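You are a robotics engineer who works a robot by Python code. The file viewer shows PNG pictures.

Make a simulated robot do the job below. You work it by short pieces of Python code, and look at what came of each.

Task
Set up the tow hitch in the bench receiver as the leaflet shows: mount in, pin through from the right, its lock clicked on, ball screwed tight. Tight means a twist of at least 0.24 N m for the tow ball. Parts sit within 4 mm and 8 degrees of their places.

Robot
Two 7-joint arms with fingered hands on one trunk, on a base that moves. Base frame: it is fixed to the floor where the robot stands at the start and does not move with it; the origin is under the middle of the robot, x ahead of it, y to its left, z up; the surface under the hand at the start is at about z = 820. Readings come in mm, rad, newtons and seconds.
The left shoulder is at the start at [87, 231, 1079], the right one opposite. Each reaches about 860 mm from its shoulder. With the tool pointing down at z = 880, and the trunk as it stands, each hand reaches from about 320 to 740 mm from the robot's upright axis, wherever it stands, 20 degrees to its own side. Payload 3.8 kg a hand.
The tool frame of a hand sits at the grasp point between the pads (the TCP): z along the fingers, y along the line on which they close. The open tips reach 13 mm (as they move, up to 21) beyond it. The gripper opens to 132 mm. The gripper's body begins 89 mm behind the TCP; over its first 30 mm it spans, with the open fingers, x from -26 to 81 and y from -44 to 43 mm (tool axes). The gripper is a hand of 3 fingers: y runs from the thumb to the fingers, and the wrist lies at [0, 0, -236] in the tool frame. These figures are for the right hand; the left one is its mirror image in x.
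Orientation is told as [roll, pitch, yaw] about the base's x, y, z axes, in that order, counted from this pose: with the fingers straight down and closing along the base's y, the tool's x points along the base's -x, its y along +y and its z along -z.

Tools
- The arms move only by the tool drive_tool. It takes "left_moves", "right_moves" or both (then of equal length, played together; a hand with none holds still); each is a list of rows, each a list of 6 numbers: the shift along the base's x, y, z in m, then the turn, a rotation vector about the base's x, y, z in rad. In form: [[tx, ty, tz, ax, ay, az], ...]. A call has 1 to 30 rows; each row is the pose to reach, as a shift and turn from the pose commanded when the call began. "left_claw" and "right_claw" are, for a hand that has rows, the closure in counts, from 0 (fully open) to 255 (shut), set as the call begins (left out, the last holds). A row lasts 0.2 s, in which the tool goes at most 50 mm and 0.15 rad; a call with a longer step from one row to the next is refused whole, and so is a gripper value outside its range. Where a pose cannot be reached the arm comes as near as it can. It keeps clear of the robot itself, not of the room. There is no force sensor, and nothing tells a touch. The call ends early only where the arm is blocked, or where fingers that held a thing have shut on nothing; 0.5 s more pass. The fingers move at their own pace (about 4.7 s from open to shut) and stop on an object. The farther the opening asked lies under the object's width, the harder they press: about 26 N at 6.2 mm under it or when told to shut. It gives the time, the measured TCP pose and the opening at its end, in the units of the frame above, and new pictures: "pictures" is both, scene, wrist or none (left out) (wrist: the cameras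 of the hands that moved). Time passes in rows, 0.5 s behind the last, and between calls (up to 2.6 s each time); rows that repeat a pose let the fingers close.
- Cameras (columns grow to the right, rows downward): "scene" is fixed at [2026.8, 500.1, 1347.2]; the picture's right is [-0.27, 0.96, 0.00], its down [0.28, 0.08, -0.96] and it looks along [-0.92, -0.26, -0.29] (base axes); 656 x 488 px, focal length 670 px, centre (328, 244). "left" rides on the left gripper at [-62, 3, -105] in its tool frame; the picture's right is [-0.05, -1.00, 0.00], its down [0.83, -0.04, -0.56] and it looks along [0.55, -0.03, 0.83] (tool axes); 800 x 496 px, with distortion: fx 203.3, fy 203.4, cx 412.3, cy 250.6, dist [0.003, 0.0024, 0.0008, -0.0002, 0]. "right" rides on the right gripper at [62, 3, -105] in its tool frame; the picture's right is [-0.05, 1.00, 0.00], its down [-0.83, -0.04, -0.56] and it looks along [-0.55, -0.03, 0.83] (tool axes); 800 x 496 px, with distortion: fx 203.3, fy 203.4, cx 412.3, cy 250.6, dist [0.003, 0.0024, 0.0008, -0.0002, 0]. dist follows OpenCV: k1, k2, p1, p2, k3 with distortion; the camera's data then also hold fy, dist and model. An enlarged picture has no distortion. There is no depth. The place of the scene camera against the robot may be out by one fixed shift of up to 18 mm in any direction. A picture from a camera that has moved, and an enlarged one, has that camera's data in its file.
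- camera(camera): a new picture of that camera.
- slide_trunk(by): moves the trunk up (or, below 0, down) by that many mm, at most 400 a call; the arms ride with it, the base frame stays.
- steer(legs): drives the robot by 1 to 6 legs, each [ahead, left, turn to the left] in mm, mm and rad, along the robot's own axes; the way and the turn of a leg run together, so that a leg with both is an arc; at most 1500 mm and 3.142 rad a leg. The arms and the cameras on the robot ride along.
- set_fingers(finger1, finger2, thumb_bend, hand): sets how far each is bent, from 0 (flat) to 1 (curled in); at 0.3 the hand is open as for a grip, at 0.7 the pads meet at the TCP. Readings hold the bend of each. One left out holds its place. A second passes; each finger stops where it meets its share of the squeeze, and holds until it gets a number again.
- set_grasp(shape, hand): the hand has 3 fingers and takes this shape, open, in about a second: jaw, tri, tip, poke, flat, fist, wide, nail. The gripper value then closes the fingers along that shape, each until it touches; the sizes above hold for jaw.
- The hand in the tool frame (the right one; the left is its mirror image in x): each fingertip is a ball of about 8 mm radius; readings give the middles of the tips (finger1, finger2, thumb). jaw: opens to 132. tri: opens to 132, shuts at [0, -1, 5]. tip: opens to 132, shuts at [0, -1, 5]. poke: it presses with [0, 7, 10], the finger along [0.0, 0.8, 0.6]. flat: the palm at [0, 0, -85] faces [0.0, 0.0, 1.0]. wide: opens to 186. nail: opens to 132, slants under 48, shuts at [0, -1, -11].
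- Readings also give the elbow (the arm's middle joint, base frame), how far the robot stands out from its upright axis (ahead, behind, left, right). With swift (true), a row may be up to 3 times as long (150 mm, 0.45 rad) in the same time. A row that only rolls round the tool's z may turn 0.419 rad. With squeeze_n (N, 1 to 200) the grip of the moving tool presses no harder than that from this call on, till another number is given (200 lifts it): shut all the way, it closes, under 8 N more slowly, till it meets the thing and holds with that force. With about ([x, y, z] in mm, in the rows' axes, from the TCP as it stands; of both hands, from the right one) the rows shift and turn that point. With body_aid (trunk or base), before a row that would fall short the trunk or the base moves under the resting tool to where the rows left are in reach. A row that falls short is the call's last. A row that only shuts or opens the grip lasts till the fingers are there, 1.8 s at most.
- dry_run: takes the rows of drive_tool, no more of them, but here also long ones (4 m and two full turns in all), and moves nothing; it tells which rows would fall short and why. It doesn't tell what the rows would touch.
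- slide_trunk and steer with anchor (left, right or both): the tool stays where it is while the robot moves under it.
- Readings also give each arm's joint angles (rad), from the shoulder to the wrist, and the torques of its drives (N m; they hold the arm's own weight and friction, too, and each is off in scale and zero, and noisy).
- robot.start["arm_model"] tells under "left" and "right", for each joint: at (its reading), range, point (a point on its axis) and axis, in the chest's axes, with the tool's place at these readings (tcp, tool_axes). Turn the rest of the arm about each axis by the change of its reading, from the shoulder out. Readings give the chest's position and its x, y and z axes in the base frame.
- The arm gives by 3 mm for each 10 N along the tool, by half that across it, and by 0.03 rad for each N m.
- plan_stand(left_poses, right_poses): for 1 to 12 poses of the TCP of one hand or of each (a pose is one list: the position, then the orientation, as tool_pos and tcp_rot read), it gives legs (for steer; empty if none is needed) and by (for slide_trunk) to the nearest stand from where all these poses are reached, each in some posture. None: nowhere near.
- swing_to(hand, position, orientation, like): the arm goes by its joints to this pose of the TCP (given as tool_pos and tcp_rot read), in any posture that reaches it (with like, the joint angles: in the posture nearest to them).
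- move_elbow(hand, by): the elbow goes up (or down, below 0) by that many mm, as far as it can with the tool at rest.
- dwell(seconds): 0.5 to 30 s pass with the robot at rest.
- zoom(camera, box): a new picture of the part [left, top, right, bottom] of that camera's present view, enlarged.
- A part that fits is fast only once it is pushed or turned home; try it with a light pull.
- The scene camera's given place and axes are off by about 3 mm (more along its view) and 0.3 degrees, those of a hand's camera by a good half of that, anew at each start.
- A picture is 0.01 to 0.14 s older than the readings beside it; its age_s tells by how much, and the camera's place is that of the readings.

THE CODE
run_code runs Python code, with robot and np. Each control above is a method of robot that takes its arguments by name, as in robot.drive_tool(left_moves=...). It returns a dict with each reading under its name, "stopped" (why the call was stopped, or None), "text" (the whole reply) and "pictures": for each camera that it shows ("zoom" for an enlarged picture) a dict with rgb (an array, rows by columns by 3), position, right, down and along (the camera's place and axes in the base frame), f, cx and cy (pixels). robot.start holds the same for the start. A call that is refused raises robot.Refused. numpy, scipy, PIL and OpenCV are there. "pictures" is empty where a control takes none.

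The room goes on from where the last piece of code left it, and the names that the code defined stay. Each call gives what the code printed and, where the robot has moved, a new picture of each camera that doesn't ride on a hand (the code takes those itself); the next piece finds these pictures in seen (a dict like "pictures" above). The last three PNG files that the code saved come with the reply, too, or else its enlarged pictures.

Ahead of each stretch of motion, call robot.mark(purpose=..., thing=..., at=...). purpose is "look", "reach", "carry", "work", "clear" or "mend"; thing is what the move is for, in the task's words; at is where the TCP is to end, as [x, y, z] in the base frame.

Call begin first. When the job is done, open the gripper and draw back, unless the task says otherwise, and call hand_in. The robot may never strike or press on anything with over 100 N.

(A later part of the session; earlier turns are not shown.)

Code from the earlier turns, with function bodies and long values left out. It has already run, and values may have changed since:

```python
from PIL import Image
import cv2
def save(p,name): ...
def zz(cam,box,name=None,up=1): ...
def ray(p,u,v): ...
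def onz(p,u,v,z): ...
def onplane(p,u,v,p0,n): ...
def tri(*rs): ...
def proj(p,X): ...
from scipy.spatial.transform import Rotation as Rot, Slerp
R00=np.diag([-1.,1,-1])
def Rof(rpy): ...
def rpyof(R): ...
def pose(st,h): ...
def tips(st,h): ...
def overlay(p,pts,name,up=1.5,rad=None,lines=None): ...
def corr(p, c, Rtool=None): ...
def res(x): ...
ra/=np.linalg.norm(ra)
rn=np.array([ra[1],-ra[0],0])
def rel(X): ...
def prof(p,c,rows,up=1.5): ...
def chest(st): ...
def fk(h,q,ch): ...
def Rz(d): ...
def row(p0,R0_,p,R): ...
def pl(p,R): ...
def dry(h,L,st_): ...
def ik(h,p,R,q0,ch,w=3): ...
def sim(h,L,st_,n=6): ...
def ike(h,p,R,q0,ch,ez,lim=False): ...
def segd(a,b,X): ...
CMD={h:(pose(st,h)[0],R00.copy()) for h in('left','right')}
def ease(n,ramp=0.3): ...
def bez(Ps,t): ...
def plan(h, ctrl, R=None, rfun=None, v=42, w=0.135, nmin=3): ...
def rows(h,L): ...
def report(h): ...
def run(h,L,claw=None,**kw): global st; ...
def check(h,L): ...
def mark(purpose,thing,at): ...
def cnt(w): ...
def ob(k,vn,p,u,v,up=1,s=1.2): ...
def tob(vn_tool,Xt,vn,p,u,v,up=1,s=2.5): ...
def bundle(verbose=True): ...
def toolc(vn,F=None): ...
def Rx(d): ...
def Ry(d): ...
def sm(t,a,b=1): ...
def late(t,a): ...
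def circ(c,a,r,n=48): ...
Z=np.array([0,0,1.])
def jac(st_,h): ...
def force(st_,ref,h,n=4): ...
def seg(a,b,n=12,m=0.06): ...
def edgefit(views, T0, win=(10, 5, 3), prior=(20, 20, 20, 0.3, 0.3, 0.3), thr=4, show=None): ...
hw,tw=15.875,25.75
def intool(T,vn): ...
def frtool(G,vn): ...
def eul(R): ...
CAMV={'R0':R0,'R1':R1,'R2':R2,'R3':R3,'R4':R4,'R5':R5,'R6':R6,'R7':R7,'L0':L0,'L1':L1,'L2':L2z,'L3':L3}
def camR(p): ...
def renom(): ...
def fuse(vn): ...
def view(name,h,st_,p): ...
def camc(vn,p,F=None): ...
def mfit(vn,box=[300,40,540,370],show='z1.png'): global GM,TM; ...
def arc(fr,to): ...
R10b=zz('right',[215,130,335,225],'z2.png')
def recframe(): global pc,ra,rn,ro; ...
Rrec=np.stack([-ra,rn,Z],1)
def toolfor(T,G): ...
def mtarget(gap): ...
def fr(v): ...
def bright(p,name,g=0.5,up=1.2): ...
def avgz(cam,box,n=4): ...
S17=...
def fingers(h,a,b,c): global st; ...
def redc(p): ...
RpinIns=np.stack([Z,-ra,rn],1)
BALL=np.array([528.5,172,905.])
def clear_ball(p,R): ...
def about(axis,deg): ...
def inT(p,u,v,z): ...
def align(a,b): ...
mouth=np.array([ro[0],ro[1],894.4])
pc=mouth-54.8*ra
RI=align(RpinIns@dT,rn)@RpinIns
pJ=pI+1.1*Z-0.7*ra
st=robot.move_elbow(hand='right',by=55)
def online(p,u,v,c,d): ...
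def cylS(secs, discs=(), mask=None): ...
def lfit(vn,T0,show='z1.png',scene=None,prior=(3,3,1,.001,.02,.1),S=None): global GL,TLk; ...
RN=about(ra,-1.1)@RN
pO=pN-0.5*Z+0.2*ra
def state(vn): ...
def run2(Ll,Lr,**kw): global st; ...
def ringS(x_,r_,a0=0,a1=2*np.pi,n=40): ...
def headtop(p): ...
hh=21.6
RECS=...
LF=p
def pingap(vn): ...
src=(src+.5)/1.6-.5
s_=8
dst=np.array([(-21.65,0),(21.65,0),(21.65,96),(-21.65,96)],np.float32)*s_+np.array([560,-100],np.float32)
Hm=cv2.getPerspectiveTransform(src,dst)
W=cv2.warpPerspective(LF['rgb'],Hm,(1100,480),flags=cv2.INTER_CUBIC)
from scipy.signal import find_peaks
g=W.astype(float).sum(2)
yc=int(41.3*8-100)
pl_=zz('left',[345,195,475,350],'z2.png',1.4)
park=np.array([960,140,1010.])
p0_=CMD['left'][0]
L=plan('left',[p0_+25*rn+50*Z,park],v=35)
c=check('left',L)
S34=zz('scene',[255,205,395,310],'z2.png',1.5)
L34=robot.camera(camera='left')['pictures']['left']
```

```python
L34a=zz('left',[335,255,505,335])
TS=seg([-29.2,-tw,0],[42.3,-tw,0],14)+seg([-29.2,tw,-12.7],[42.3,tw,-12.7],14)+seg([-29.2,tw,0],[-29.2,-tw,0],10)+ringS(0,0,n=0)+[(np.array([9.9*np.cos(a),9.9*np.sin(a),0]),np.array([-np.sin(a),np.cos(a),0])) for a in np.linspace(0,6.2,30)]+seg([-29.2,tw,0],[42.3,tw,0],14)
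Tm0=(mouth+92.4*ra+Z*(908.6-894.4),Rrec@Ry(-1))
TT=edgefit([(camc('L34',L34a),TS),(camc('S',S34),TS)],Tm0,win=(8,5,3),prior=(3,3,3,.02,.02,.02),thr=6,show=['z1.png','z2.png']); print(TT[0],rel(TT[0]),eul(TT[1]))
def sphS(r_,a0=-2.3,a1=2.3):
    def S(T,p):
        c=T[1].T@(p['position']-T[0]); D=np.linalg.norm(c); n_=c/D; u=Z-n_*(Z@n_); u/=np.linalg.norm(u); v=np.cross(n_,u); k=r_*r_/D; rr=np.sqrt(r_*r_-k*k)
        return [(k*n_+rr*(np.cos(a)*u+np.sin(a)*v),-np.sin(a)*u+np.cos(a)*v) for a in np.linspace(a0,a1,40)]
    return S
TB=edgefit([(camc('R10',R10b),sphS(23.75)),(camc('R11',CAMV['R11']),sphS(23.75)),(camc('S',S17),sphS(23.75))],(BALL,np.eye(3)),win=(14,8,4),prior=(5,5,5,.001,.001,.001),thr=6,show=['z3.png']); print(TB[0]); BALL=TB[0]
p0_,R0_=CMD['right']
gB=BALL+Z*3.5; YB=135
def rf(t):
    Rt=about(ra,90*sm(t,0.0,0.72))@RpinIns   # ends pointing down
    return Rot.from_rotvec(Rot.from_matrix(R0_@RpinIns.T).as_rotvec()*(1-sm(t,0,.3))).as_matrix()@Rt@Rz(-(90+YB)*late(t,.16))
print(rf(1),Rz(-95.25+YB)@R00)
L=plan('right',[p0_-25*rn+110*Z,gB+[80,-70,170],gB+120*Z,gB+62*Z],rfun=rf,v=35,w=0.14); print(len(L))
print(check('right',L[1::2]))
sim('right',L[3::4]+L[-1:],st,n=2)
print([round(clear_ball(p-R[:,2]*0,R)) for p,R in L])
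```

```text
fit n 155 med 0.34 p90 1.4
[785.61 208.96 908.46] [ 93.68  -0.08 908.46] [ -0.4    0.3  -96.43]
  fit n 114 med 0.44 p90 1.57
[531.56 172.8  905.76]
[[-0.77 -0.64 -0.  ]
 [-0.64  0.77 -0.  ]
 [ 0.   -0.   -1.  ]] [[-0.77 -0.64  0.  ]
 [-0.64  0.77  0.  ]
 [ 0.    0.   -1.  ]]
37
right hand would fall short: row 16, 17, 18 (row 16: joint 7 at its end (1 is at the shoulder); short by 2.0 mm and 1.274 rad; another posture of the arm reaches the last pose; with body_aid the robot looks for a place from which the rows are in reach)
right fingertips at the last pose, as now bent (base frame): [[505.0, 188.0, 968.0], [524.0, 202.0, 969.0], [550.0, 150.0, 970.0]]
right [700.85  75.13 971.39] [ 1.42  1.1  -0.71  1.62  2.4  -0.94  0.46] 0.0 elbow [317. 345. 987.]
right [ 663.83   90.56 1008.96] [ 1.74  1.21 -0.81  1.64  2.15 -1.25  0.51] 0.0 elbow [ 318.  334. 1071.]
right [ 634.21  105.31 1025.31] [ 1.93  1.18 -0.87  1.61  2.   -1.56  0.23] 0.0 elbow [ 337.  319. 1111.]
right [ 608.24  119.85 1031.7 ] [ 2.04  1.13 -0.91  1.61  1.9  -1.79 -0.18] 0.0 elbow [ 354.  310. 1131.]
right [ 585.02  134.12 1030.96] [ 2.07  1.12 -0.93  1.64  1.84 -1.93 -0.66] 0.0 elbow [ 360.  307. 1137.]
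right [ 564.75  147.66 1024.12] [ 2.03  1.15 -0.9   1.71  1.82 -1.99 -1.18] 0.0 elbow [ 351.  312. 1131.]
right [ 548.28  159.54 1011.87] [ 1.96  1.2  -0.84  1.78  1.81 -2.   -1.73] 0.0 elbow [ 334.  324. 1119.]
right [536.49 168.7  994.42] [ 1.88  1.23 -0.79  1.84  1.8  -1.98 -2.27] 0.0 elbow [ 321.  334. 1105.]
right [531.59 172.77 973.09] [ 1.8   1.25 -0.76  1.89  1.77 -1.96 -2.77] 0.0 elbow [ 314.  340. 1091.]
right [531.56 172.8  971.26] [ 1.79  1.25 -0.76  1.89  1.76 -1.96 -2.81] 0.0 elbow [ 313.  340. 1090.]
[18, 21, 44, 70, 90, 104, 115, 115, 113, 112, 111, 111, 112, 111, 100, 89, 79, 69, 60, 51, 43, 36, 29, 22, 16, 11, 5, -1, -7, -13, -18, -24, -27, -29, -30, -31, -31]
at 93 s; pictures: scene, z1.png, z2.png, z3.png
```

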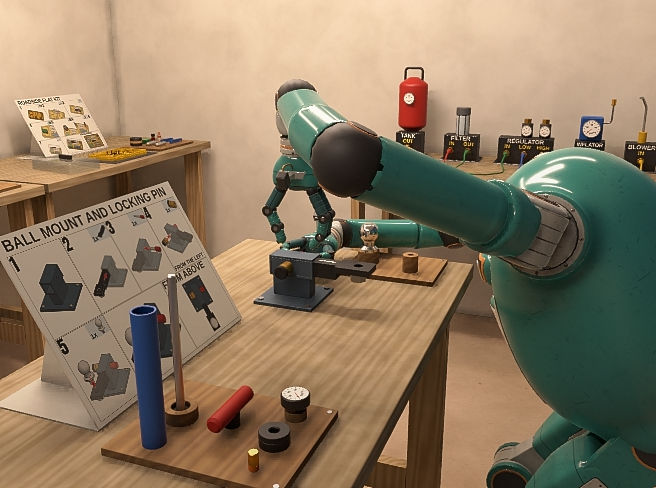

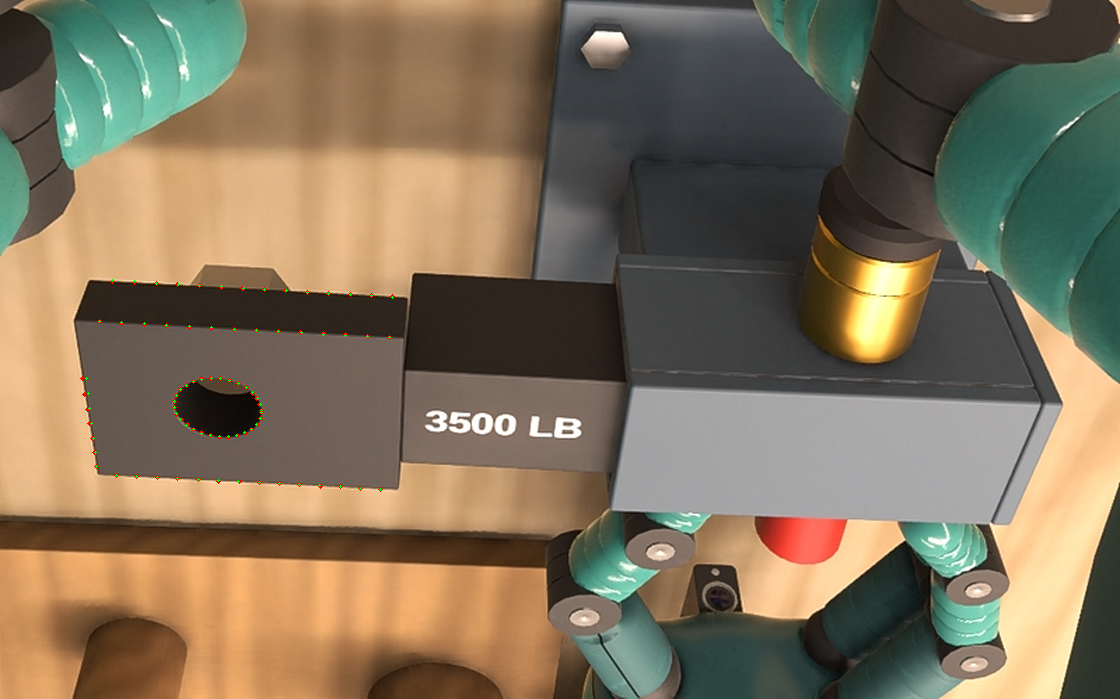

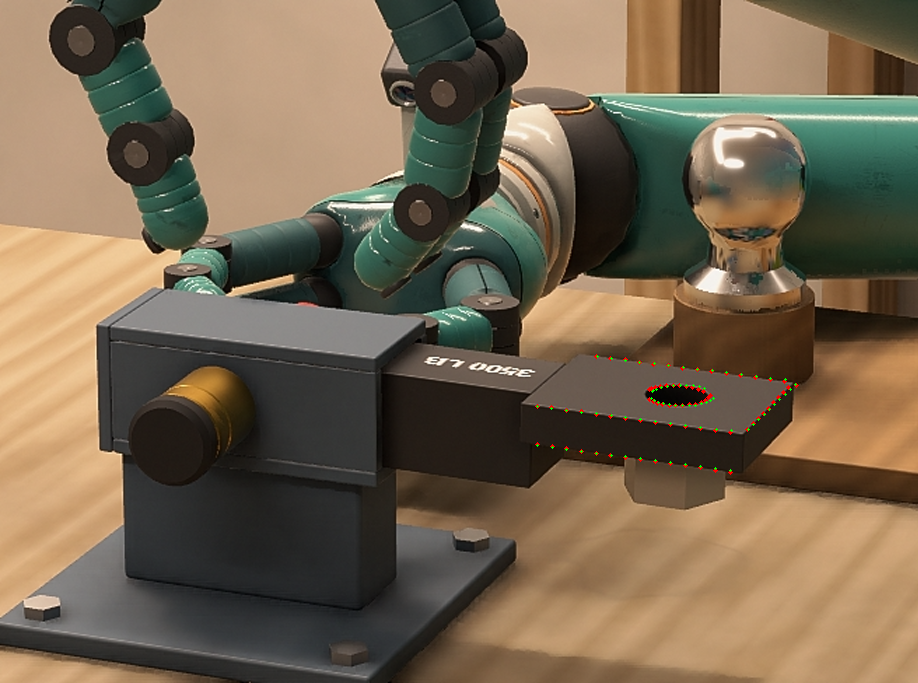

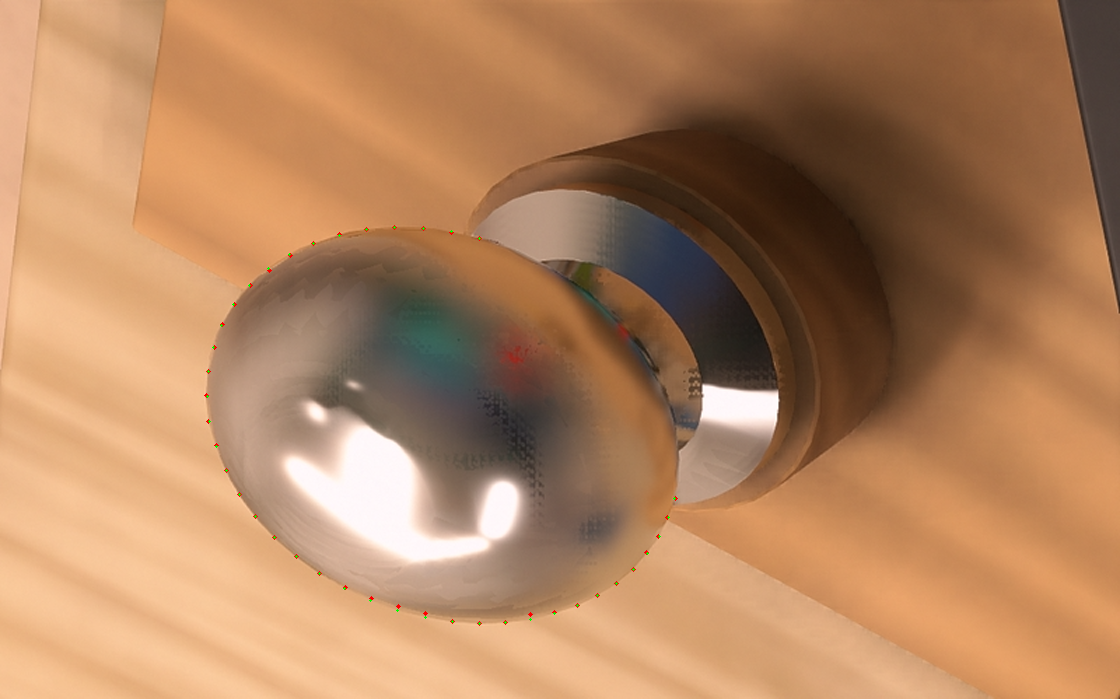

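```python
YB=78; RBl=Rz(-95.25+YB)@R00
gB=BALL+Z*1.0-1.7*RBl[:,1]
L=plan('right',[p0_-30*rn+110*Z,gB+[80,-70,160],gB+110*Z,gB+55*Z],rfun=rf,v=35,w=0.145); c=check('right',L); print(len(L),c)
qq=np.array(st['right_joint angles']); ch=chest(st); dd=[]
for p,R in L[:12]:
    qq,e=ik('right',p,R,qq,ch); a=fk('right',qq,ch)[2]; dd.append((round(segd(a[4],a[5],BALL)),round(a[3][2])))
print(dd)
if c.startswith('every') and min(d[0] for d in dd)>72:
    mark('reach','ball',gB); run('right',L,claw=cnt(66))
    R35=zz('right',[330,160,500,290]); view('R35','right',st,R35)
    TB=edgefit([(camc('R35',R35),sphS(23.75,-2,2))],(BALL,np.eye(3)),win=(14,8,4),prior=(5,5,.1,.001,.001,.001),thr=6,show=['z1.png']); print(TB[0],intool(TB,'R35')[0])
```

```text
29 every row is in reach
right fingertips at the last pose, as now bent (base frame): [[528.0, 202.0, 956.0], [551.0, 194.0, 957.0], [523.0, 144.0, 958.0]]
[(74, 886), (84, 908), (119, 951), (158, 991), (192, 1021), (220, 1046), (243, 1065), (261, 1081), (275, 1094), (286, 1106), (293, 1115), (299, 1123)]
right t 98.9 stop None pos [531.1 169.4 962.6] err [ 0.04 -1.78  0.84] roterr [ 0.1  -0.33  0.17] w 64.8 
  q [1.951, 1.335, -1.035, 1.904, 1.826, -1.782, -1.862] tq [9.05, 3.12, 9.25, -1.32, -0.12, 0.0, 0.15] elbow [307.5, 358.2, 1126.7] 
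  tips [[12.0, 40.9, 5.7], [-12.1, 40.9, 5.5], [-0.1, -40.3, 4.1]] chest [789.1, 583.4, 1059.9]
  fit n 37 med 0.66 p90 2.03
[532.32 172.3  904.36] [ 0.86  2.81 57.25]
at 99 s; pictures: scene, z1.png
```

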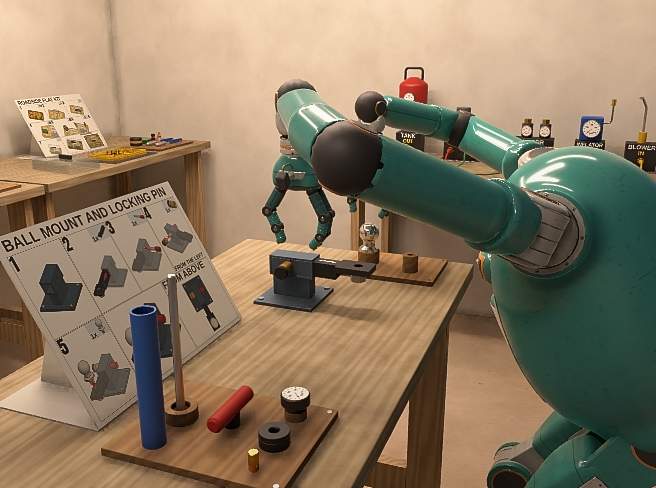

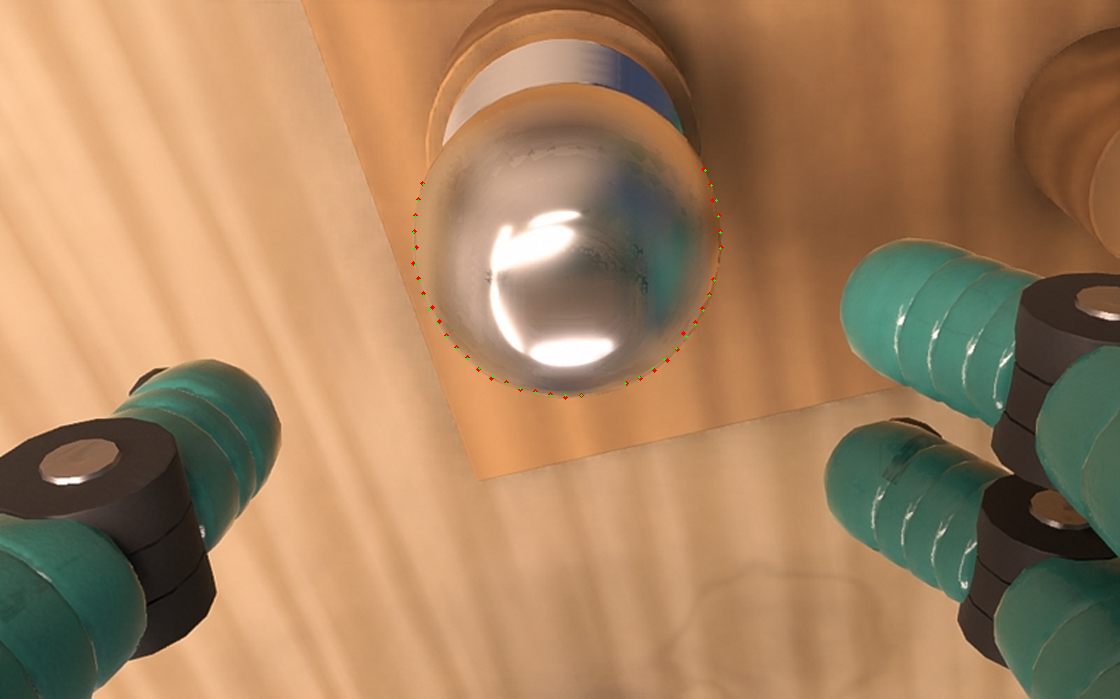

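```python
gB=CMD['right'][0]+RBl@[0.8,1.7,55]
mark('reach','ball',gB)
run('right',plan('right',[gB],v=18),claw=cnt(57)); tq_empty=np.array(st['right_joint torques'])
def bfit(vn,g0,show='z1.png'):
    global GB
    p=zz('right',[330,160,500,300]); view(vn,'right',st,p); tp,tR=toolc(vn)
    S=lambda T,q:sphS(23.75,0.7,2.3)(T,q)[::2]+sphS(23.75,-2.3,-0.7)(T,q)[::2]+sphS(23.75,-.6,.6)(T,q)[::4]+sphS(23.75,2.4,3.9)(T,q)[::3]
    T=edgefit([(camc(vn,p),S)],(tp+tR@g0,np.eye(3)),win=(14,8,4),prior=(5,5,3,.0001,.0001,.0001),thr=6,show=[show]); GB=intool(T,vn)[0]; print(vn,T[0],'in tool',GB); return p
bfit('R36',[0,1,1])
if abs(GB[0])<1.6 and abs(GB[1]-1)<1.6:
    fingers('right',0.592,0.592,0.614); bfit('R37',GB)
    mark('carry','ball',[785.6,208.5,985])
    run('right',plan('right',[gB+14*Z],v=6)); bfit('R38',GB,'z2.png'); print(force(st,tq_empty,'right'))
S38=zz('scene',[340,205,400,270],'z3.png',1.5)
```

```text
right t 100.2 stop None pos [532.4 174.8 908.2] err [1.6  1.76 1.44] roterr [ 0.1  -0.33  0.06] w 56.8 
  q [1.838, 1.34, -1.059, 1.97, 1.74, -1.681, -1.847] tq [9.2, 4.3, 9.24, -0.79, -0.06, -0.02, 0.14] elbow [298.7, 358.8, 1106.1] 
  tips [[11.8, 35.9, 5.4], [-11.9, 37.3, 5.1], [-0.1, -37.3, 3.5]] chest [789.1, 583.4, 1059.9]
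  fit n 62 med 0.52 p90 1.98
R36 [532.76 173.88 905.45] in tool [-0.01  0.08  1.44]
right t 101.5 stop None pos [531.2 172.5 906.3] err [ 0.4  -0.54 -0.46] roterr [-0.27 -0.15  0.11] w 40.4 
  q [1.838, 1.342, -1.059, 1.969, 1.738, -1.681, -1.85] tq [8.95, 3.85, 8.31, 0.29, 0.8, -0.36, 0.22] elbow [300.1, 358.5, 1106.7] 
  tips [[12.6, 28.9, 5.4], [-12.4, 28.7, 5.4], [0.2, -25.5, 5.7]] chest [789.1, 583.0, 1059.9]
[0.57, 0.57, 0.61] []
  fit n 34 med 1.55 p90 3.11
R37 [531.95 173.99 904.2 ] in tool [-0.37  2.03  2.66]
right t 102.7 stop None pos [530.8 172.2 923. ] err [ 0.   -0.84  2.24] roterr [-0.16 -0.19  0.11] w 41.1 
  q [1.862, 1.342, -1.044, 1.957, 1.763, -1.71, -1.85] tq [11.23, 3.75, 11.73, -1.94, -0.01, -0.13, 0.15] elbow [298.4, 357.4, 1109.1] 
  tips [[12.6, 28.3, 5.3], [-12.2, 28.8, 6.3], [-0.1, -27.1, 4.7]] chest [789.0, 583.1, 1059.9]
  fit n 60 med 0.54 p90 2.8
R38 [532.69 174.92 921.58] in tool [-0.24  2.85  0.83]
[-1.68  2.14 -4.88]
at 103 s; pictures: scene, z1.png, z2.png, z3.png
```

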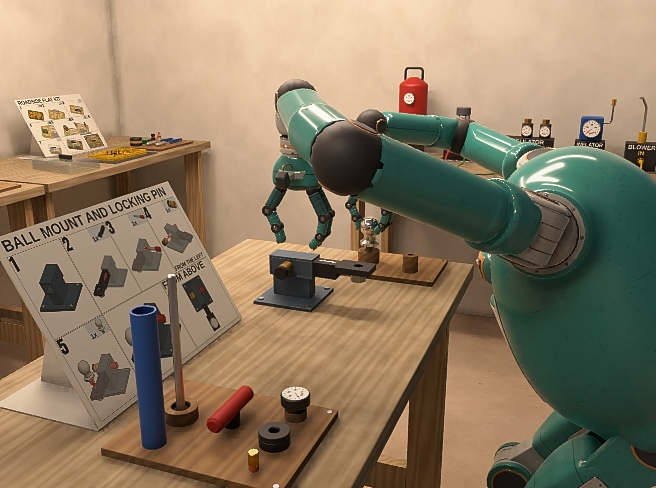

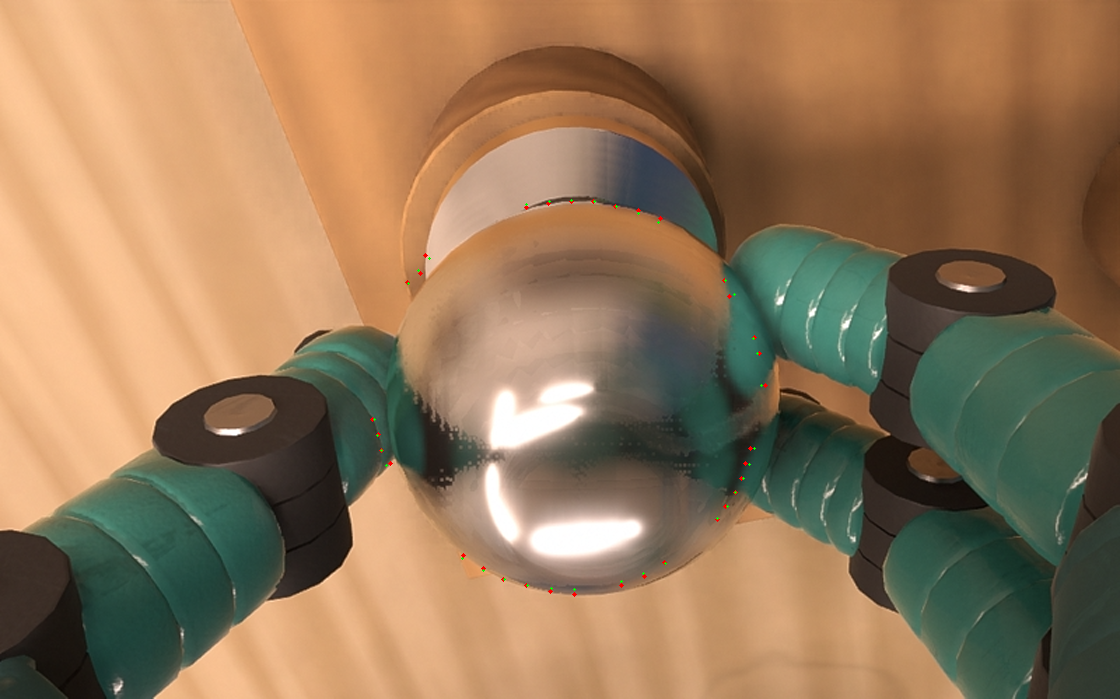

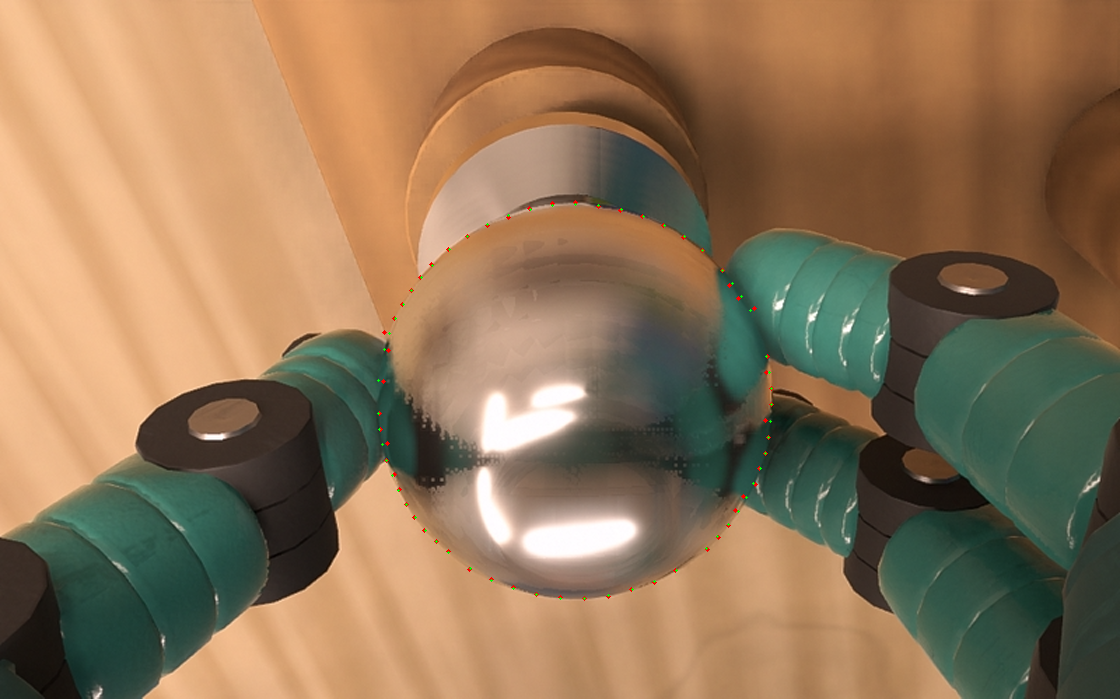

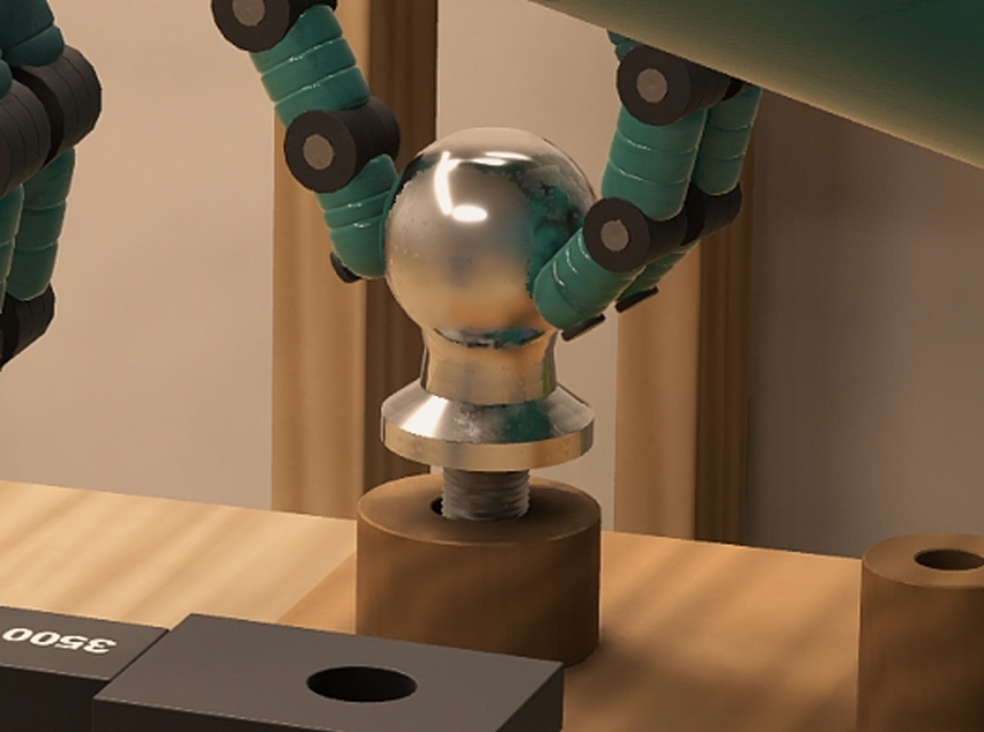

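```python
HOLE=np.array([785.6,208.5,908.5]); YB=158; RS=Rz(-95.25+YB)@R00
GB=np.array([-0.2,2.6,1.0])
pS=HOLE+Z*80-RS@GB; p0_=CMD['right'][0]
L=plan('right',[p0_+90*Z,p0_+100*Z,pS+[-30,0,45],pS],rfun=lambda t:Rz(-95.25+78+(YB-78)*late(t,.1))@R00,v=28,w=0.13); c=check('right',L+[(pS-35*Z,RS)]); print(len(L),c,np.array([x[0] for x in L]))
if c.startswith('every'):
    mark('carry','ball',pS); run('right',L); tq_ball=np.array(st['right_joint torques'])
    R39=bfit('R39',GB); S39=zz('scene',[320,210,400,290],'z2.png',1.5); L39=zz('left',[315,275,430,395],'z3.png',1.3); view('L39','left',st,L39)
    print([ (k,st[k]) for k in st if k not in robot.start])
```

```text
15 every row is in reach
right fingertips at the last pose, as now bent (base frame): [[758.0, 209.0, 950.0], [769.0, 231.0, 949.0], [812.0, 195.0, 951.0]] [[ 530.81  173.04  928.23]
 [ 531.3   173.11  947.7 ]
 [ 536.04  173.82  973.57]
 [ 551.76  176.14  994.8 ]
 [ 572.61  179.2  1005.79]
 [ 595.67  182.55 1012.06]
 [ 620.44  186.1  1015.72]
 [ 646.47  189.79 1017.53]
 [ 673.28  193.52 1017.76]
 [ 700.32  197.2  1016.46]
 [ 726.88  200.69 1013.5 ]
 [ 751.88  203.79 1008.52]
 [ 772.89  206.09 1001.11]
 [ 784.65  207.04  993.26]
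 [ 787.82  207.13  989.5 ]]
right t 106.2 stop None pos [788.8 206.  989.5] err [ 0.98 -1.13  0.  ] roterr [ 0.11  0.2  -0.07] w 41.1 
  q [2.272, 0.677, -1.155, 1.721, 1.88, -1.752, -2.724] tq [13.6, 4.21, 12.06, -2.39, -0.01, -0.06, 0.23] elbow [497.5, 254.5, 1164.6] 
  tips [[12.6, 28.3, 5.3], [-12.2, 28.8, 6.3], [0.5, -26.1, 3.9]] chest [789.9, 582.7, 1059.8]
  fit n 59 med 1.07 p90 2.7
R39 [785.85 207.85 988.79] in tool [-0.1   3.29  1.01]
[("right joints allow a turn about the tool's z of", [6.109, -0.349])]
at 106 s; pictures: scene, z1.png, z2.png, z3.png
```

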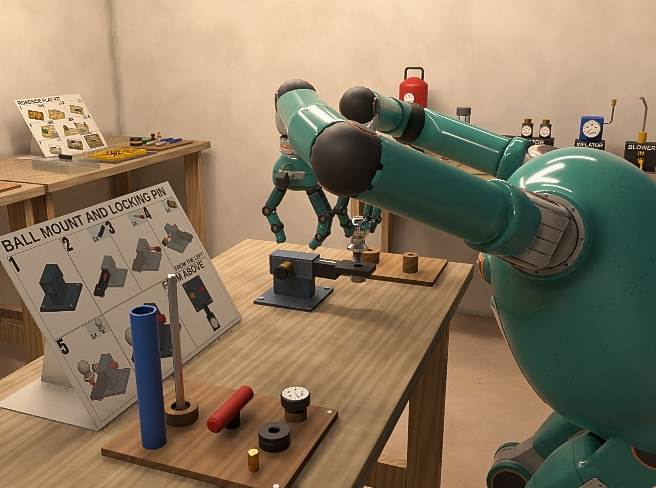

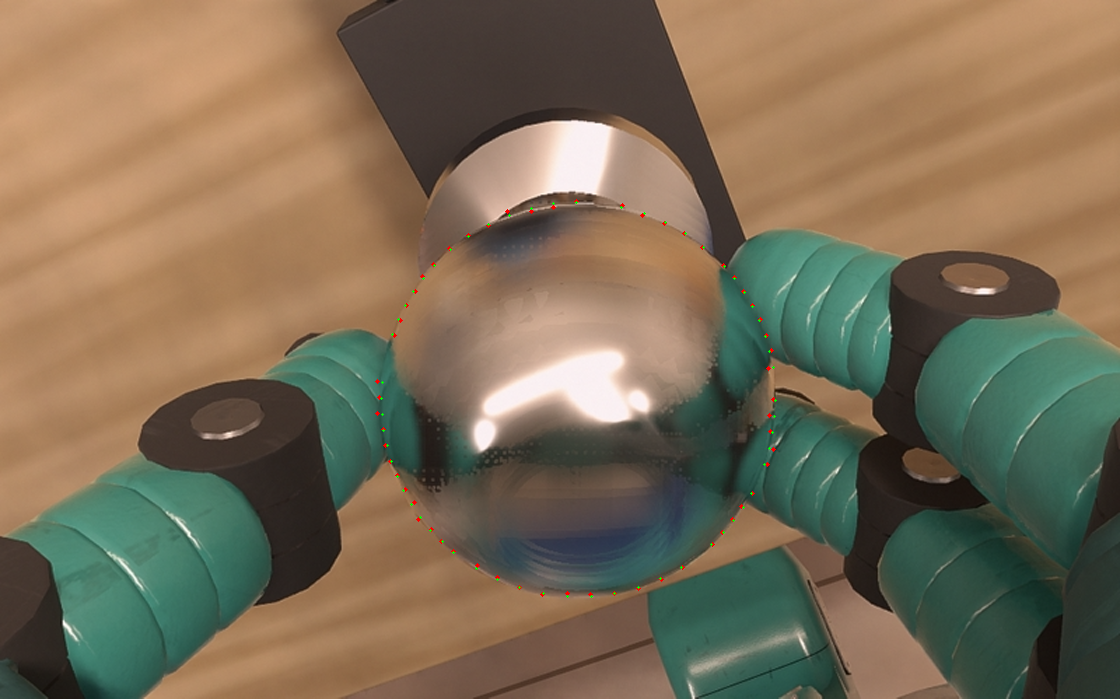

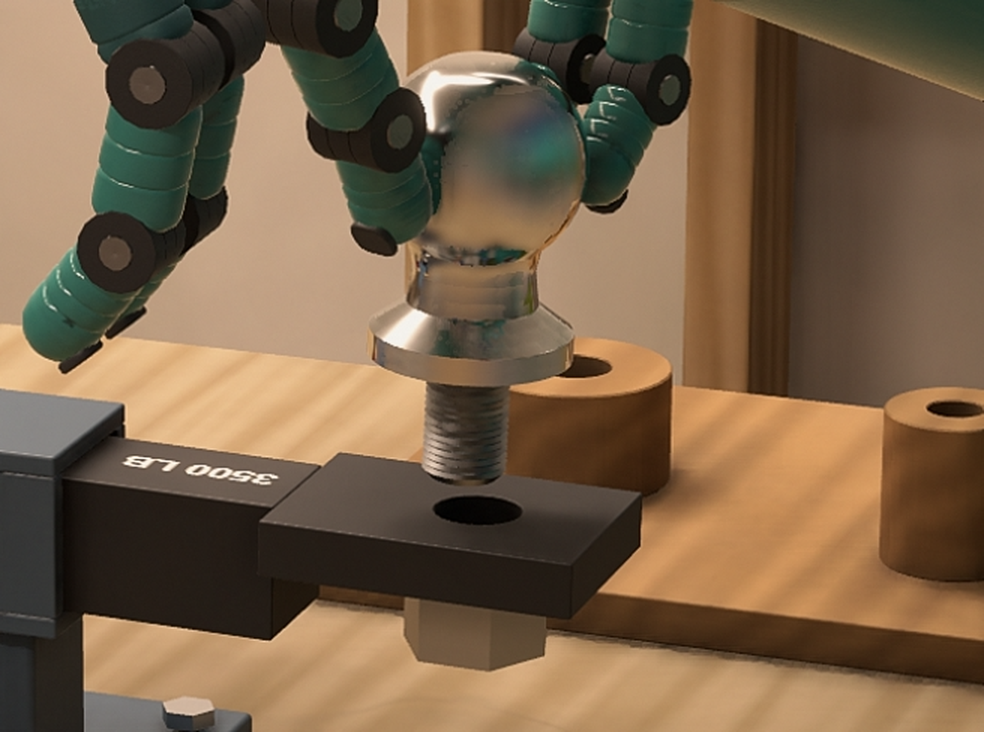

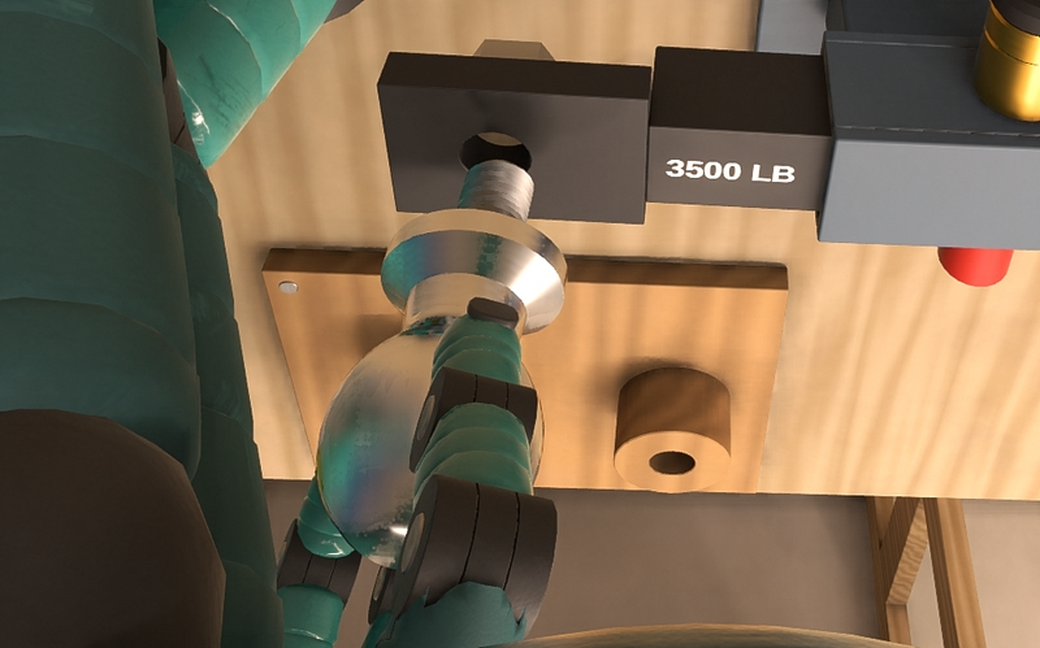

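```python
def rimS(T,p,x_,r_,near,span=1.2,n=16):
    c=T[1].T@(p['position']-T[0]); a0=np.arctan2(c[2],c[1])+(0 if near else np.pi); return ringS(x_,r_,a0-span,a0+span,n)
def sph2(T,p,angs):
    r_=23.75; c=T[1].T@(p['position']-T[0]); D=np.linalg.norm(c); n_=c/D; up=np.array([-1.,0,0]); u=up-n_*(up@n_); u/=np.linalg.norm(u); v=np.cross(n_,u); k=r_*r_/D; rr=np.sqrt(r_*r_-k*k)
    return [(k*n_+rr*(np.cos(a)*u+np.sin(a)*v),-np.sin(a)*u+np.cos(a)*v) for a in angs]
angs=np.r_[np.linspace(.5,2.2,12),-np.linspace(.5,2.2,12)]
SR=lambda T,p:sph2(T,p,angs)+rimS(T,p,38.2,22.6,True)+rimS(T,p,44.4,22.6,True,0.8,8)
SS=lambda T,p:sph2(T,p,angs)+rimS(T,p,44.4,22.6,True)+cylS([(39,44,22.6,3),(54,68,9.2,8)])(T,p)
SL=lambda T,p:sph2(T,p,angs)+rimS(T,p,44.4,22.6,True)+rimS(T,p,38.2,22.6,True)+cylS([(58,68,9.2,5)])(T,p)
Rb0=np.stack([-Z,rn,np.cross(-Z,rn)],1)
TT2=edgefit([(camc('L34',L39),TS[14:38]),(camc('S',S39),TS)],TT,win=(6,4,3),prior=(1,1,1,.001,.001,.001),thr=6); print('hole',TT2[0])
TB=edgefit([(camc('R39',R39),SR),(camc('S',S39),SS),(camc('L34',L39),SL)],(np.array([785.85,207.85,988.8]),about(rn,-1.5)@Rb0),win=(8,5,3),prior=(3,3,3,.001,.1,.1),thr=8,show=['z1.png','z2.png','z3.png']); bax=TB[1][:,0]
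print(TB[0],bax*57.3,'tip',TB[0]+71*bax, 'in tool',intool(TB,'R39')[0],intool(TB,'R39')[1][:,0]*57.3)
TBr=edgefit([(camc('R39',R39),SR)],TB,win=(5,3),prior=(3,3,3,.001,.1,.1),thr=8); print('hand camera only',TBr[0],TBr[1][:,0]*57.3,TBr[0]+71*TBr[1][:,0])
prof(camc('S',S39),TB[0]+60*bax,{'shank':(423,462,505,466),'tip':(431,473,496,476),'flangebot':(368,355,573,364),'hole':(433,508,522,512)})
```

```text
fit n 94 med 0.32 p90 0.8
hole [784.75 207.15 907.9 ]
  fit n 135 med 1.1 p90 2.5
[786.37 208.57 988.76] [ -0.59  -3.17 -57.21] tip [785.65 204.64 917.87] in tool [-0.98  3.16  1.03] [ 3.15 -1.13 57.2 ]
  fit n 41 med 0.29 p90 1.93
hand camera only [786.04 208.11 988.49] [ -0.08  -2.2  -57.26] [785.95 205.39 917.54]
shank d 18.0 [785.99 204.25 918.65]
tip d 14.3 [786.01 204.17 916.22]
flangebot d 44.7 [785.74 205.32 942.67]
hole d 19.6 [785.28 207.27 908.05]
at 106 s; pictures: z1.png, z2.png, z3.png
```

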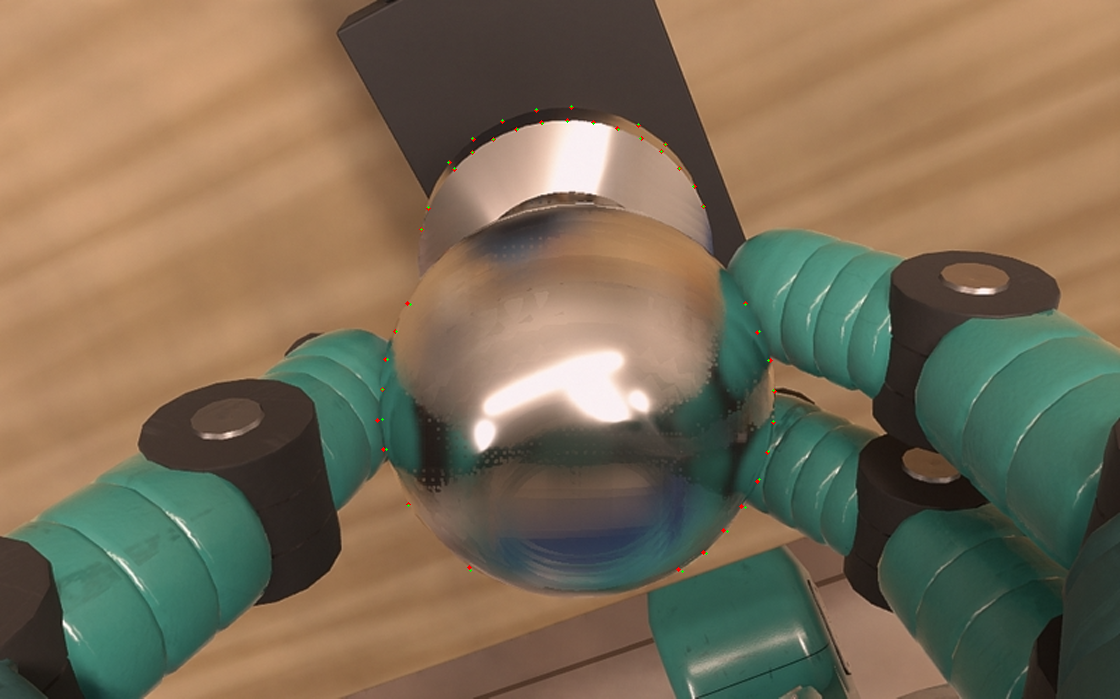

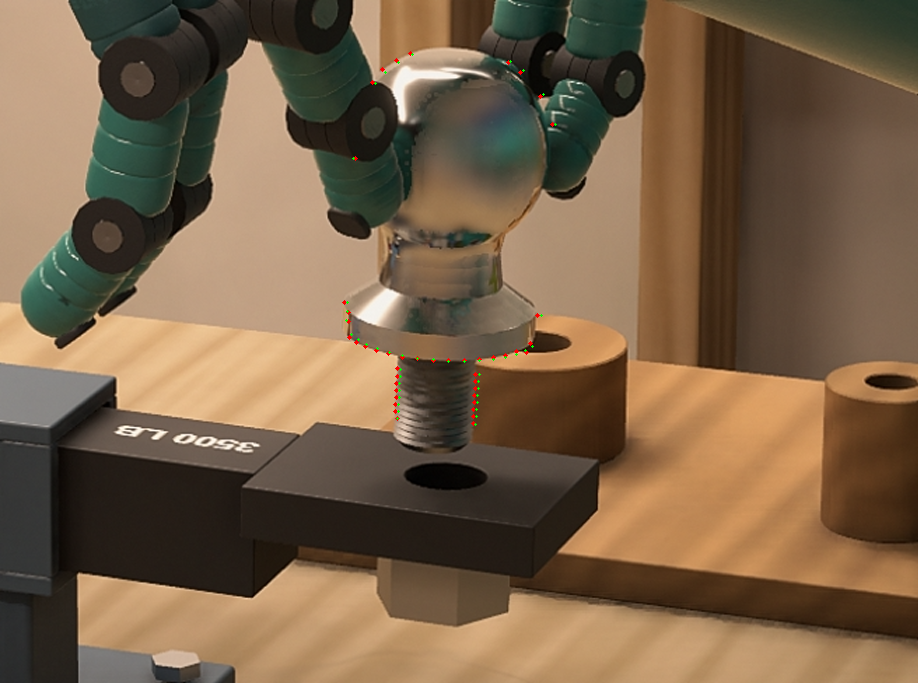

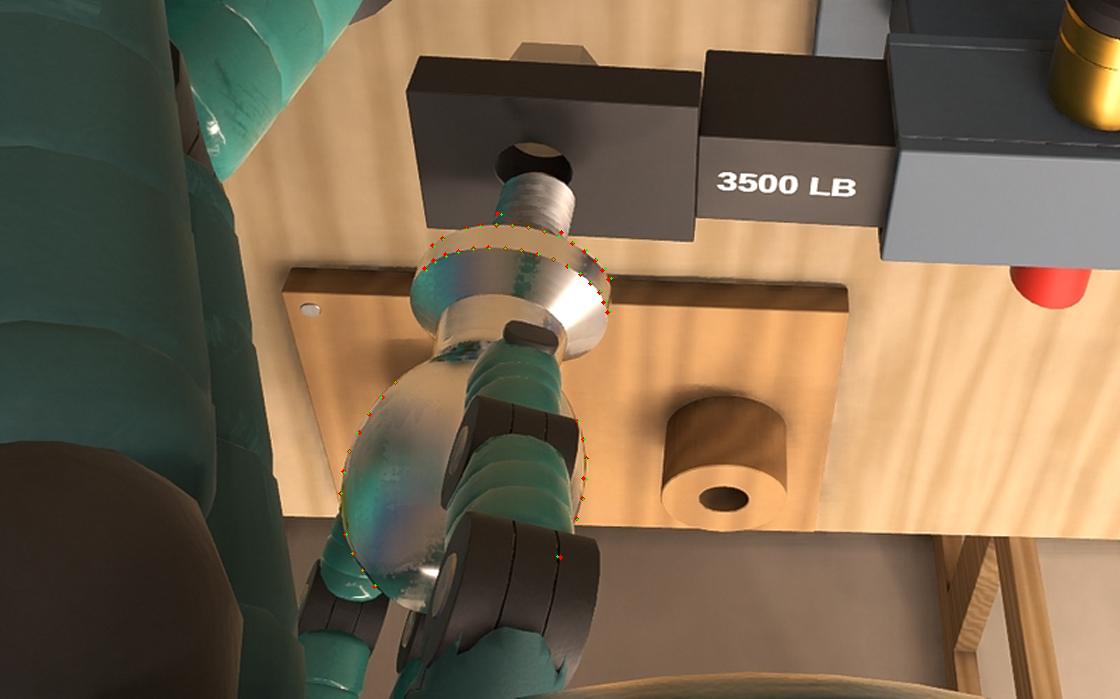

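```python
tp,tR=toolc('R39')
cB=np.array([786.2,208.2,988.6]); tipB=np.array([785.7,204.5,916.4]); bax=(tipB-cB)/np.linalg.norm(tipB-cB)
HOLE=np.array([785.2,207.3,908.0]); hax=-Z-0.019*ra; hax/=np.linalg.norm(hax)
dR=align(bax,hax); pc_,Rc_=CMD['right']
RS=dR@Rc_; rel_t=dR@(pc_-tipB)     # commanded TCP relative to the tip
def at_depth(d): return HOLE+hax*d+rel_t
mark('carry','ball',at_depth(14))
run('right',[((pc_+at_depth(-5))/2,Rot.from_matrix([Rc_,RS]).mean().as_matrix())]+[(at_depth(d),RS) for d in(-4,-1,2,6,10,13)])
def ballstate(vn,T0=None,show=True):
    global TB,TT2,Sb
    Sb=zz('scene',[325,215,395,290]); qs=camc('S',Sb); p=zz('right',[330,160,500,300]); view(vn,'right',st,p); tp,tR=toolc(vn)
    T0=T0 or (tp+tR@GB,align(Rb0[:,0],hax)@Rb0)
    TT2=edgefit([(qs,TS[14:38]+TS[-14:])],TT2,win=(8,4,3),prior=(1,.01,2,.0001,.01,.0001),thr=6)
    SS=lambda T,p:sph2(T,p,angs)+rimS(T,p,44.4,22.6,True)+rimS(T,p,38.2,22.6,True)+cylS([(39,44,22.6,3)])(T,p)
    TB=edgefit([(qs,SS),(camc(vn,p),SR)],T0,win=(9,5,3),prior=(3,3,3,.001,.03,.03),thr=8,show=['z1.png','z2.png'])
    print(vn,'centre',TB[0],'axis',TB[1][:,0]*57.3,'tongue',TT2[0],'gap',round(TB[0][2]-44.4-TT2[0][2],2),'in tool',intool(TB,vn)[0],'F',fr(force(st,tq_ball,'right')),'tq7',st['right_joint torques'][6])
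GB=np.array([-0.5,3.2,1]); ballstate('R40')
```

```text
right t 107.9 stop None pos [787.4 207.1 968.3] err [ 0.48 -0.22  0.14] roterr [-0.11 -0.08 -0.07] w 41.1 
  q [2.225, 0.675, -1.166, 1.735, 1.864, -1.731, -2.726] tq [13.45, 3.67, 11.89, -2.14, 0.01, -0.03, 0.18] elbow [494.5, 249.7, 1147.8] 
  tips [[12.6, 28.3, 5.3], [-12.2, 28.8, 6.3], [0.5, -26.1, 3.9]] chest [789.9, 582.7, 1059.8]
  fit n 38 med 0.38 p90 0.84
  fit n 85 med 0.47 p90 2.11
R40 centre [784.38 207.57 966.91] axis [  0.66   1.29 -57.28] tongue [784.79 207.55 907.84] gap 14.67 in tool [0.87 2.84 0.94] F [-0.68 -0.57  0.76] tq7 0.18
at 108 s; pictures: scene, z1.png, z2.png
```

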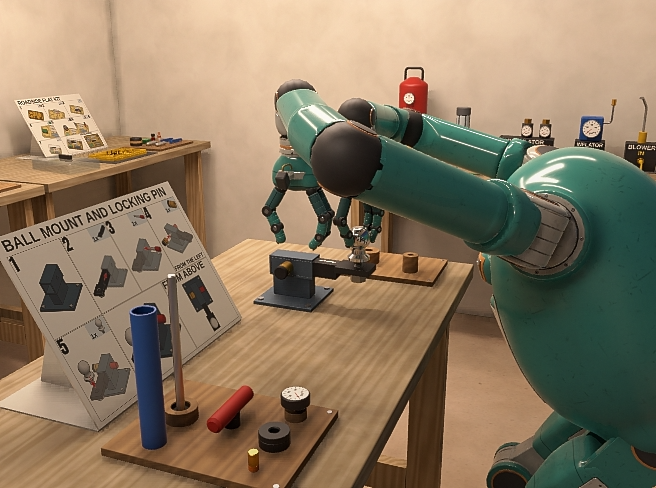

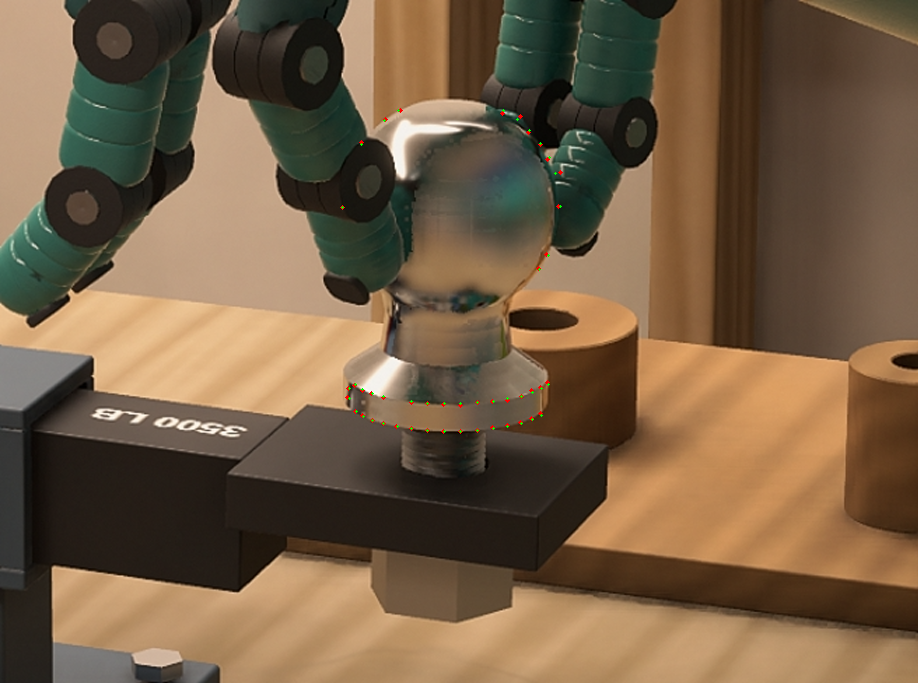

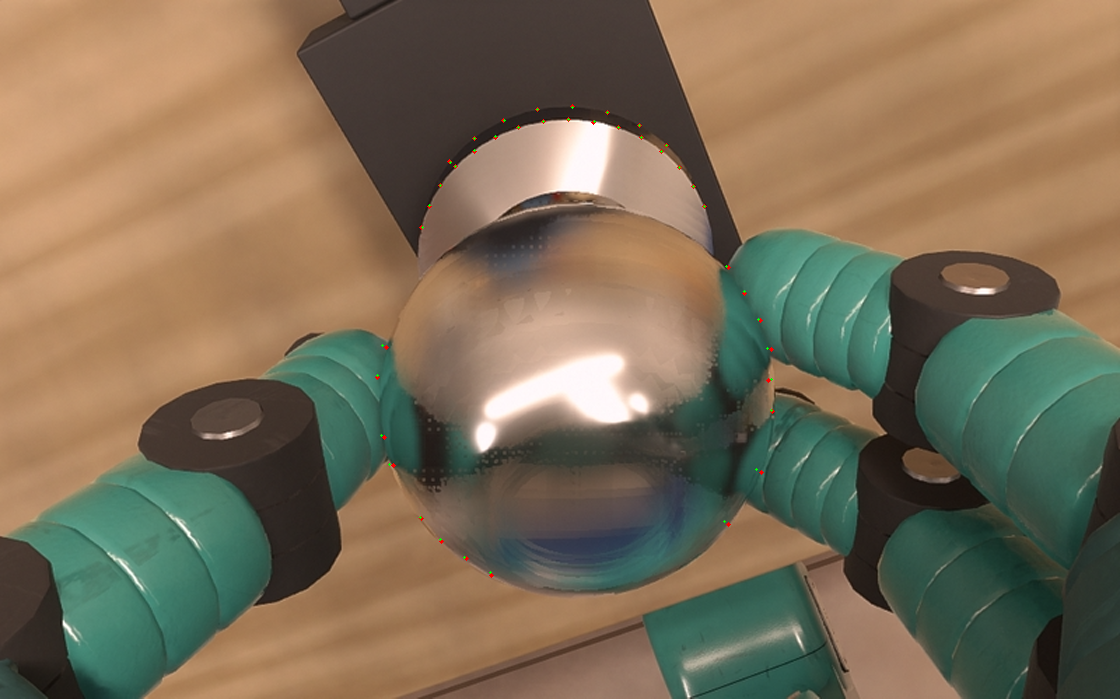

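```python
HOLE=HOLE+0.4*ra
run('right',[(at_depth(d),RS) for d in(15.5,17.5)]); ballstate('R41')
```

```text
right t 108.5 stop None pos [786.2 208.  964.8] err [-0.75  0.36  1.14] roterr [-0.11 -0.08  0.05] w 41.1 
  q [2.218, 0.677, -1.168, 1.744, 1.857, -1.726, -2.724] tq [13.23, 4.26, 11.86, -2.17, -0.06, 0.0, 0.2] elbow [497.3, 245.5, 1145.0] 
  tips [[12.6, 28.3, 5.3], [-12.2, 28.8, 6.3], [0.5, -26.1, 3.9]] chest [789.9, 582.7, 1059.8]
  fit n 38 med 0.28 p90 1.06
  fit n 74 med 0.36 p90 1.82
R41 centre [784.04 208.21 963.  ] axis [  0.26   1.44 -57.28] tongue [784.81 207.68 907.91] gap 10.69 in tool [0.81 2.54 1.22] F [-0.07  0.22  0.76] tq7 0.2
at 109 s; pictures: scene, z1.png, z2.png
```

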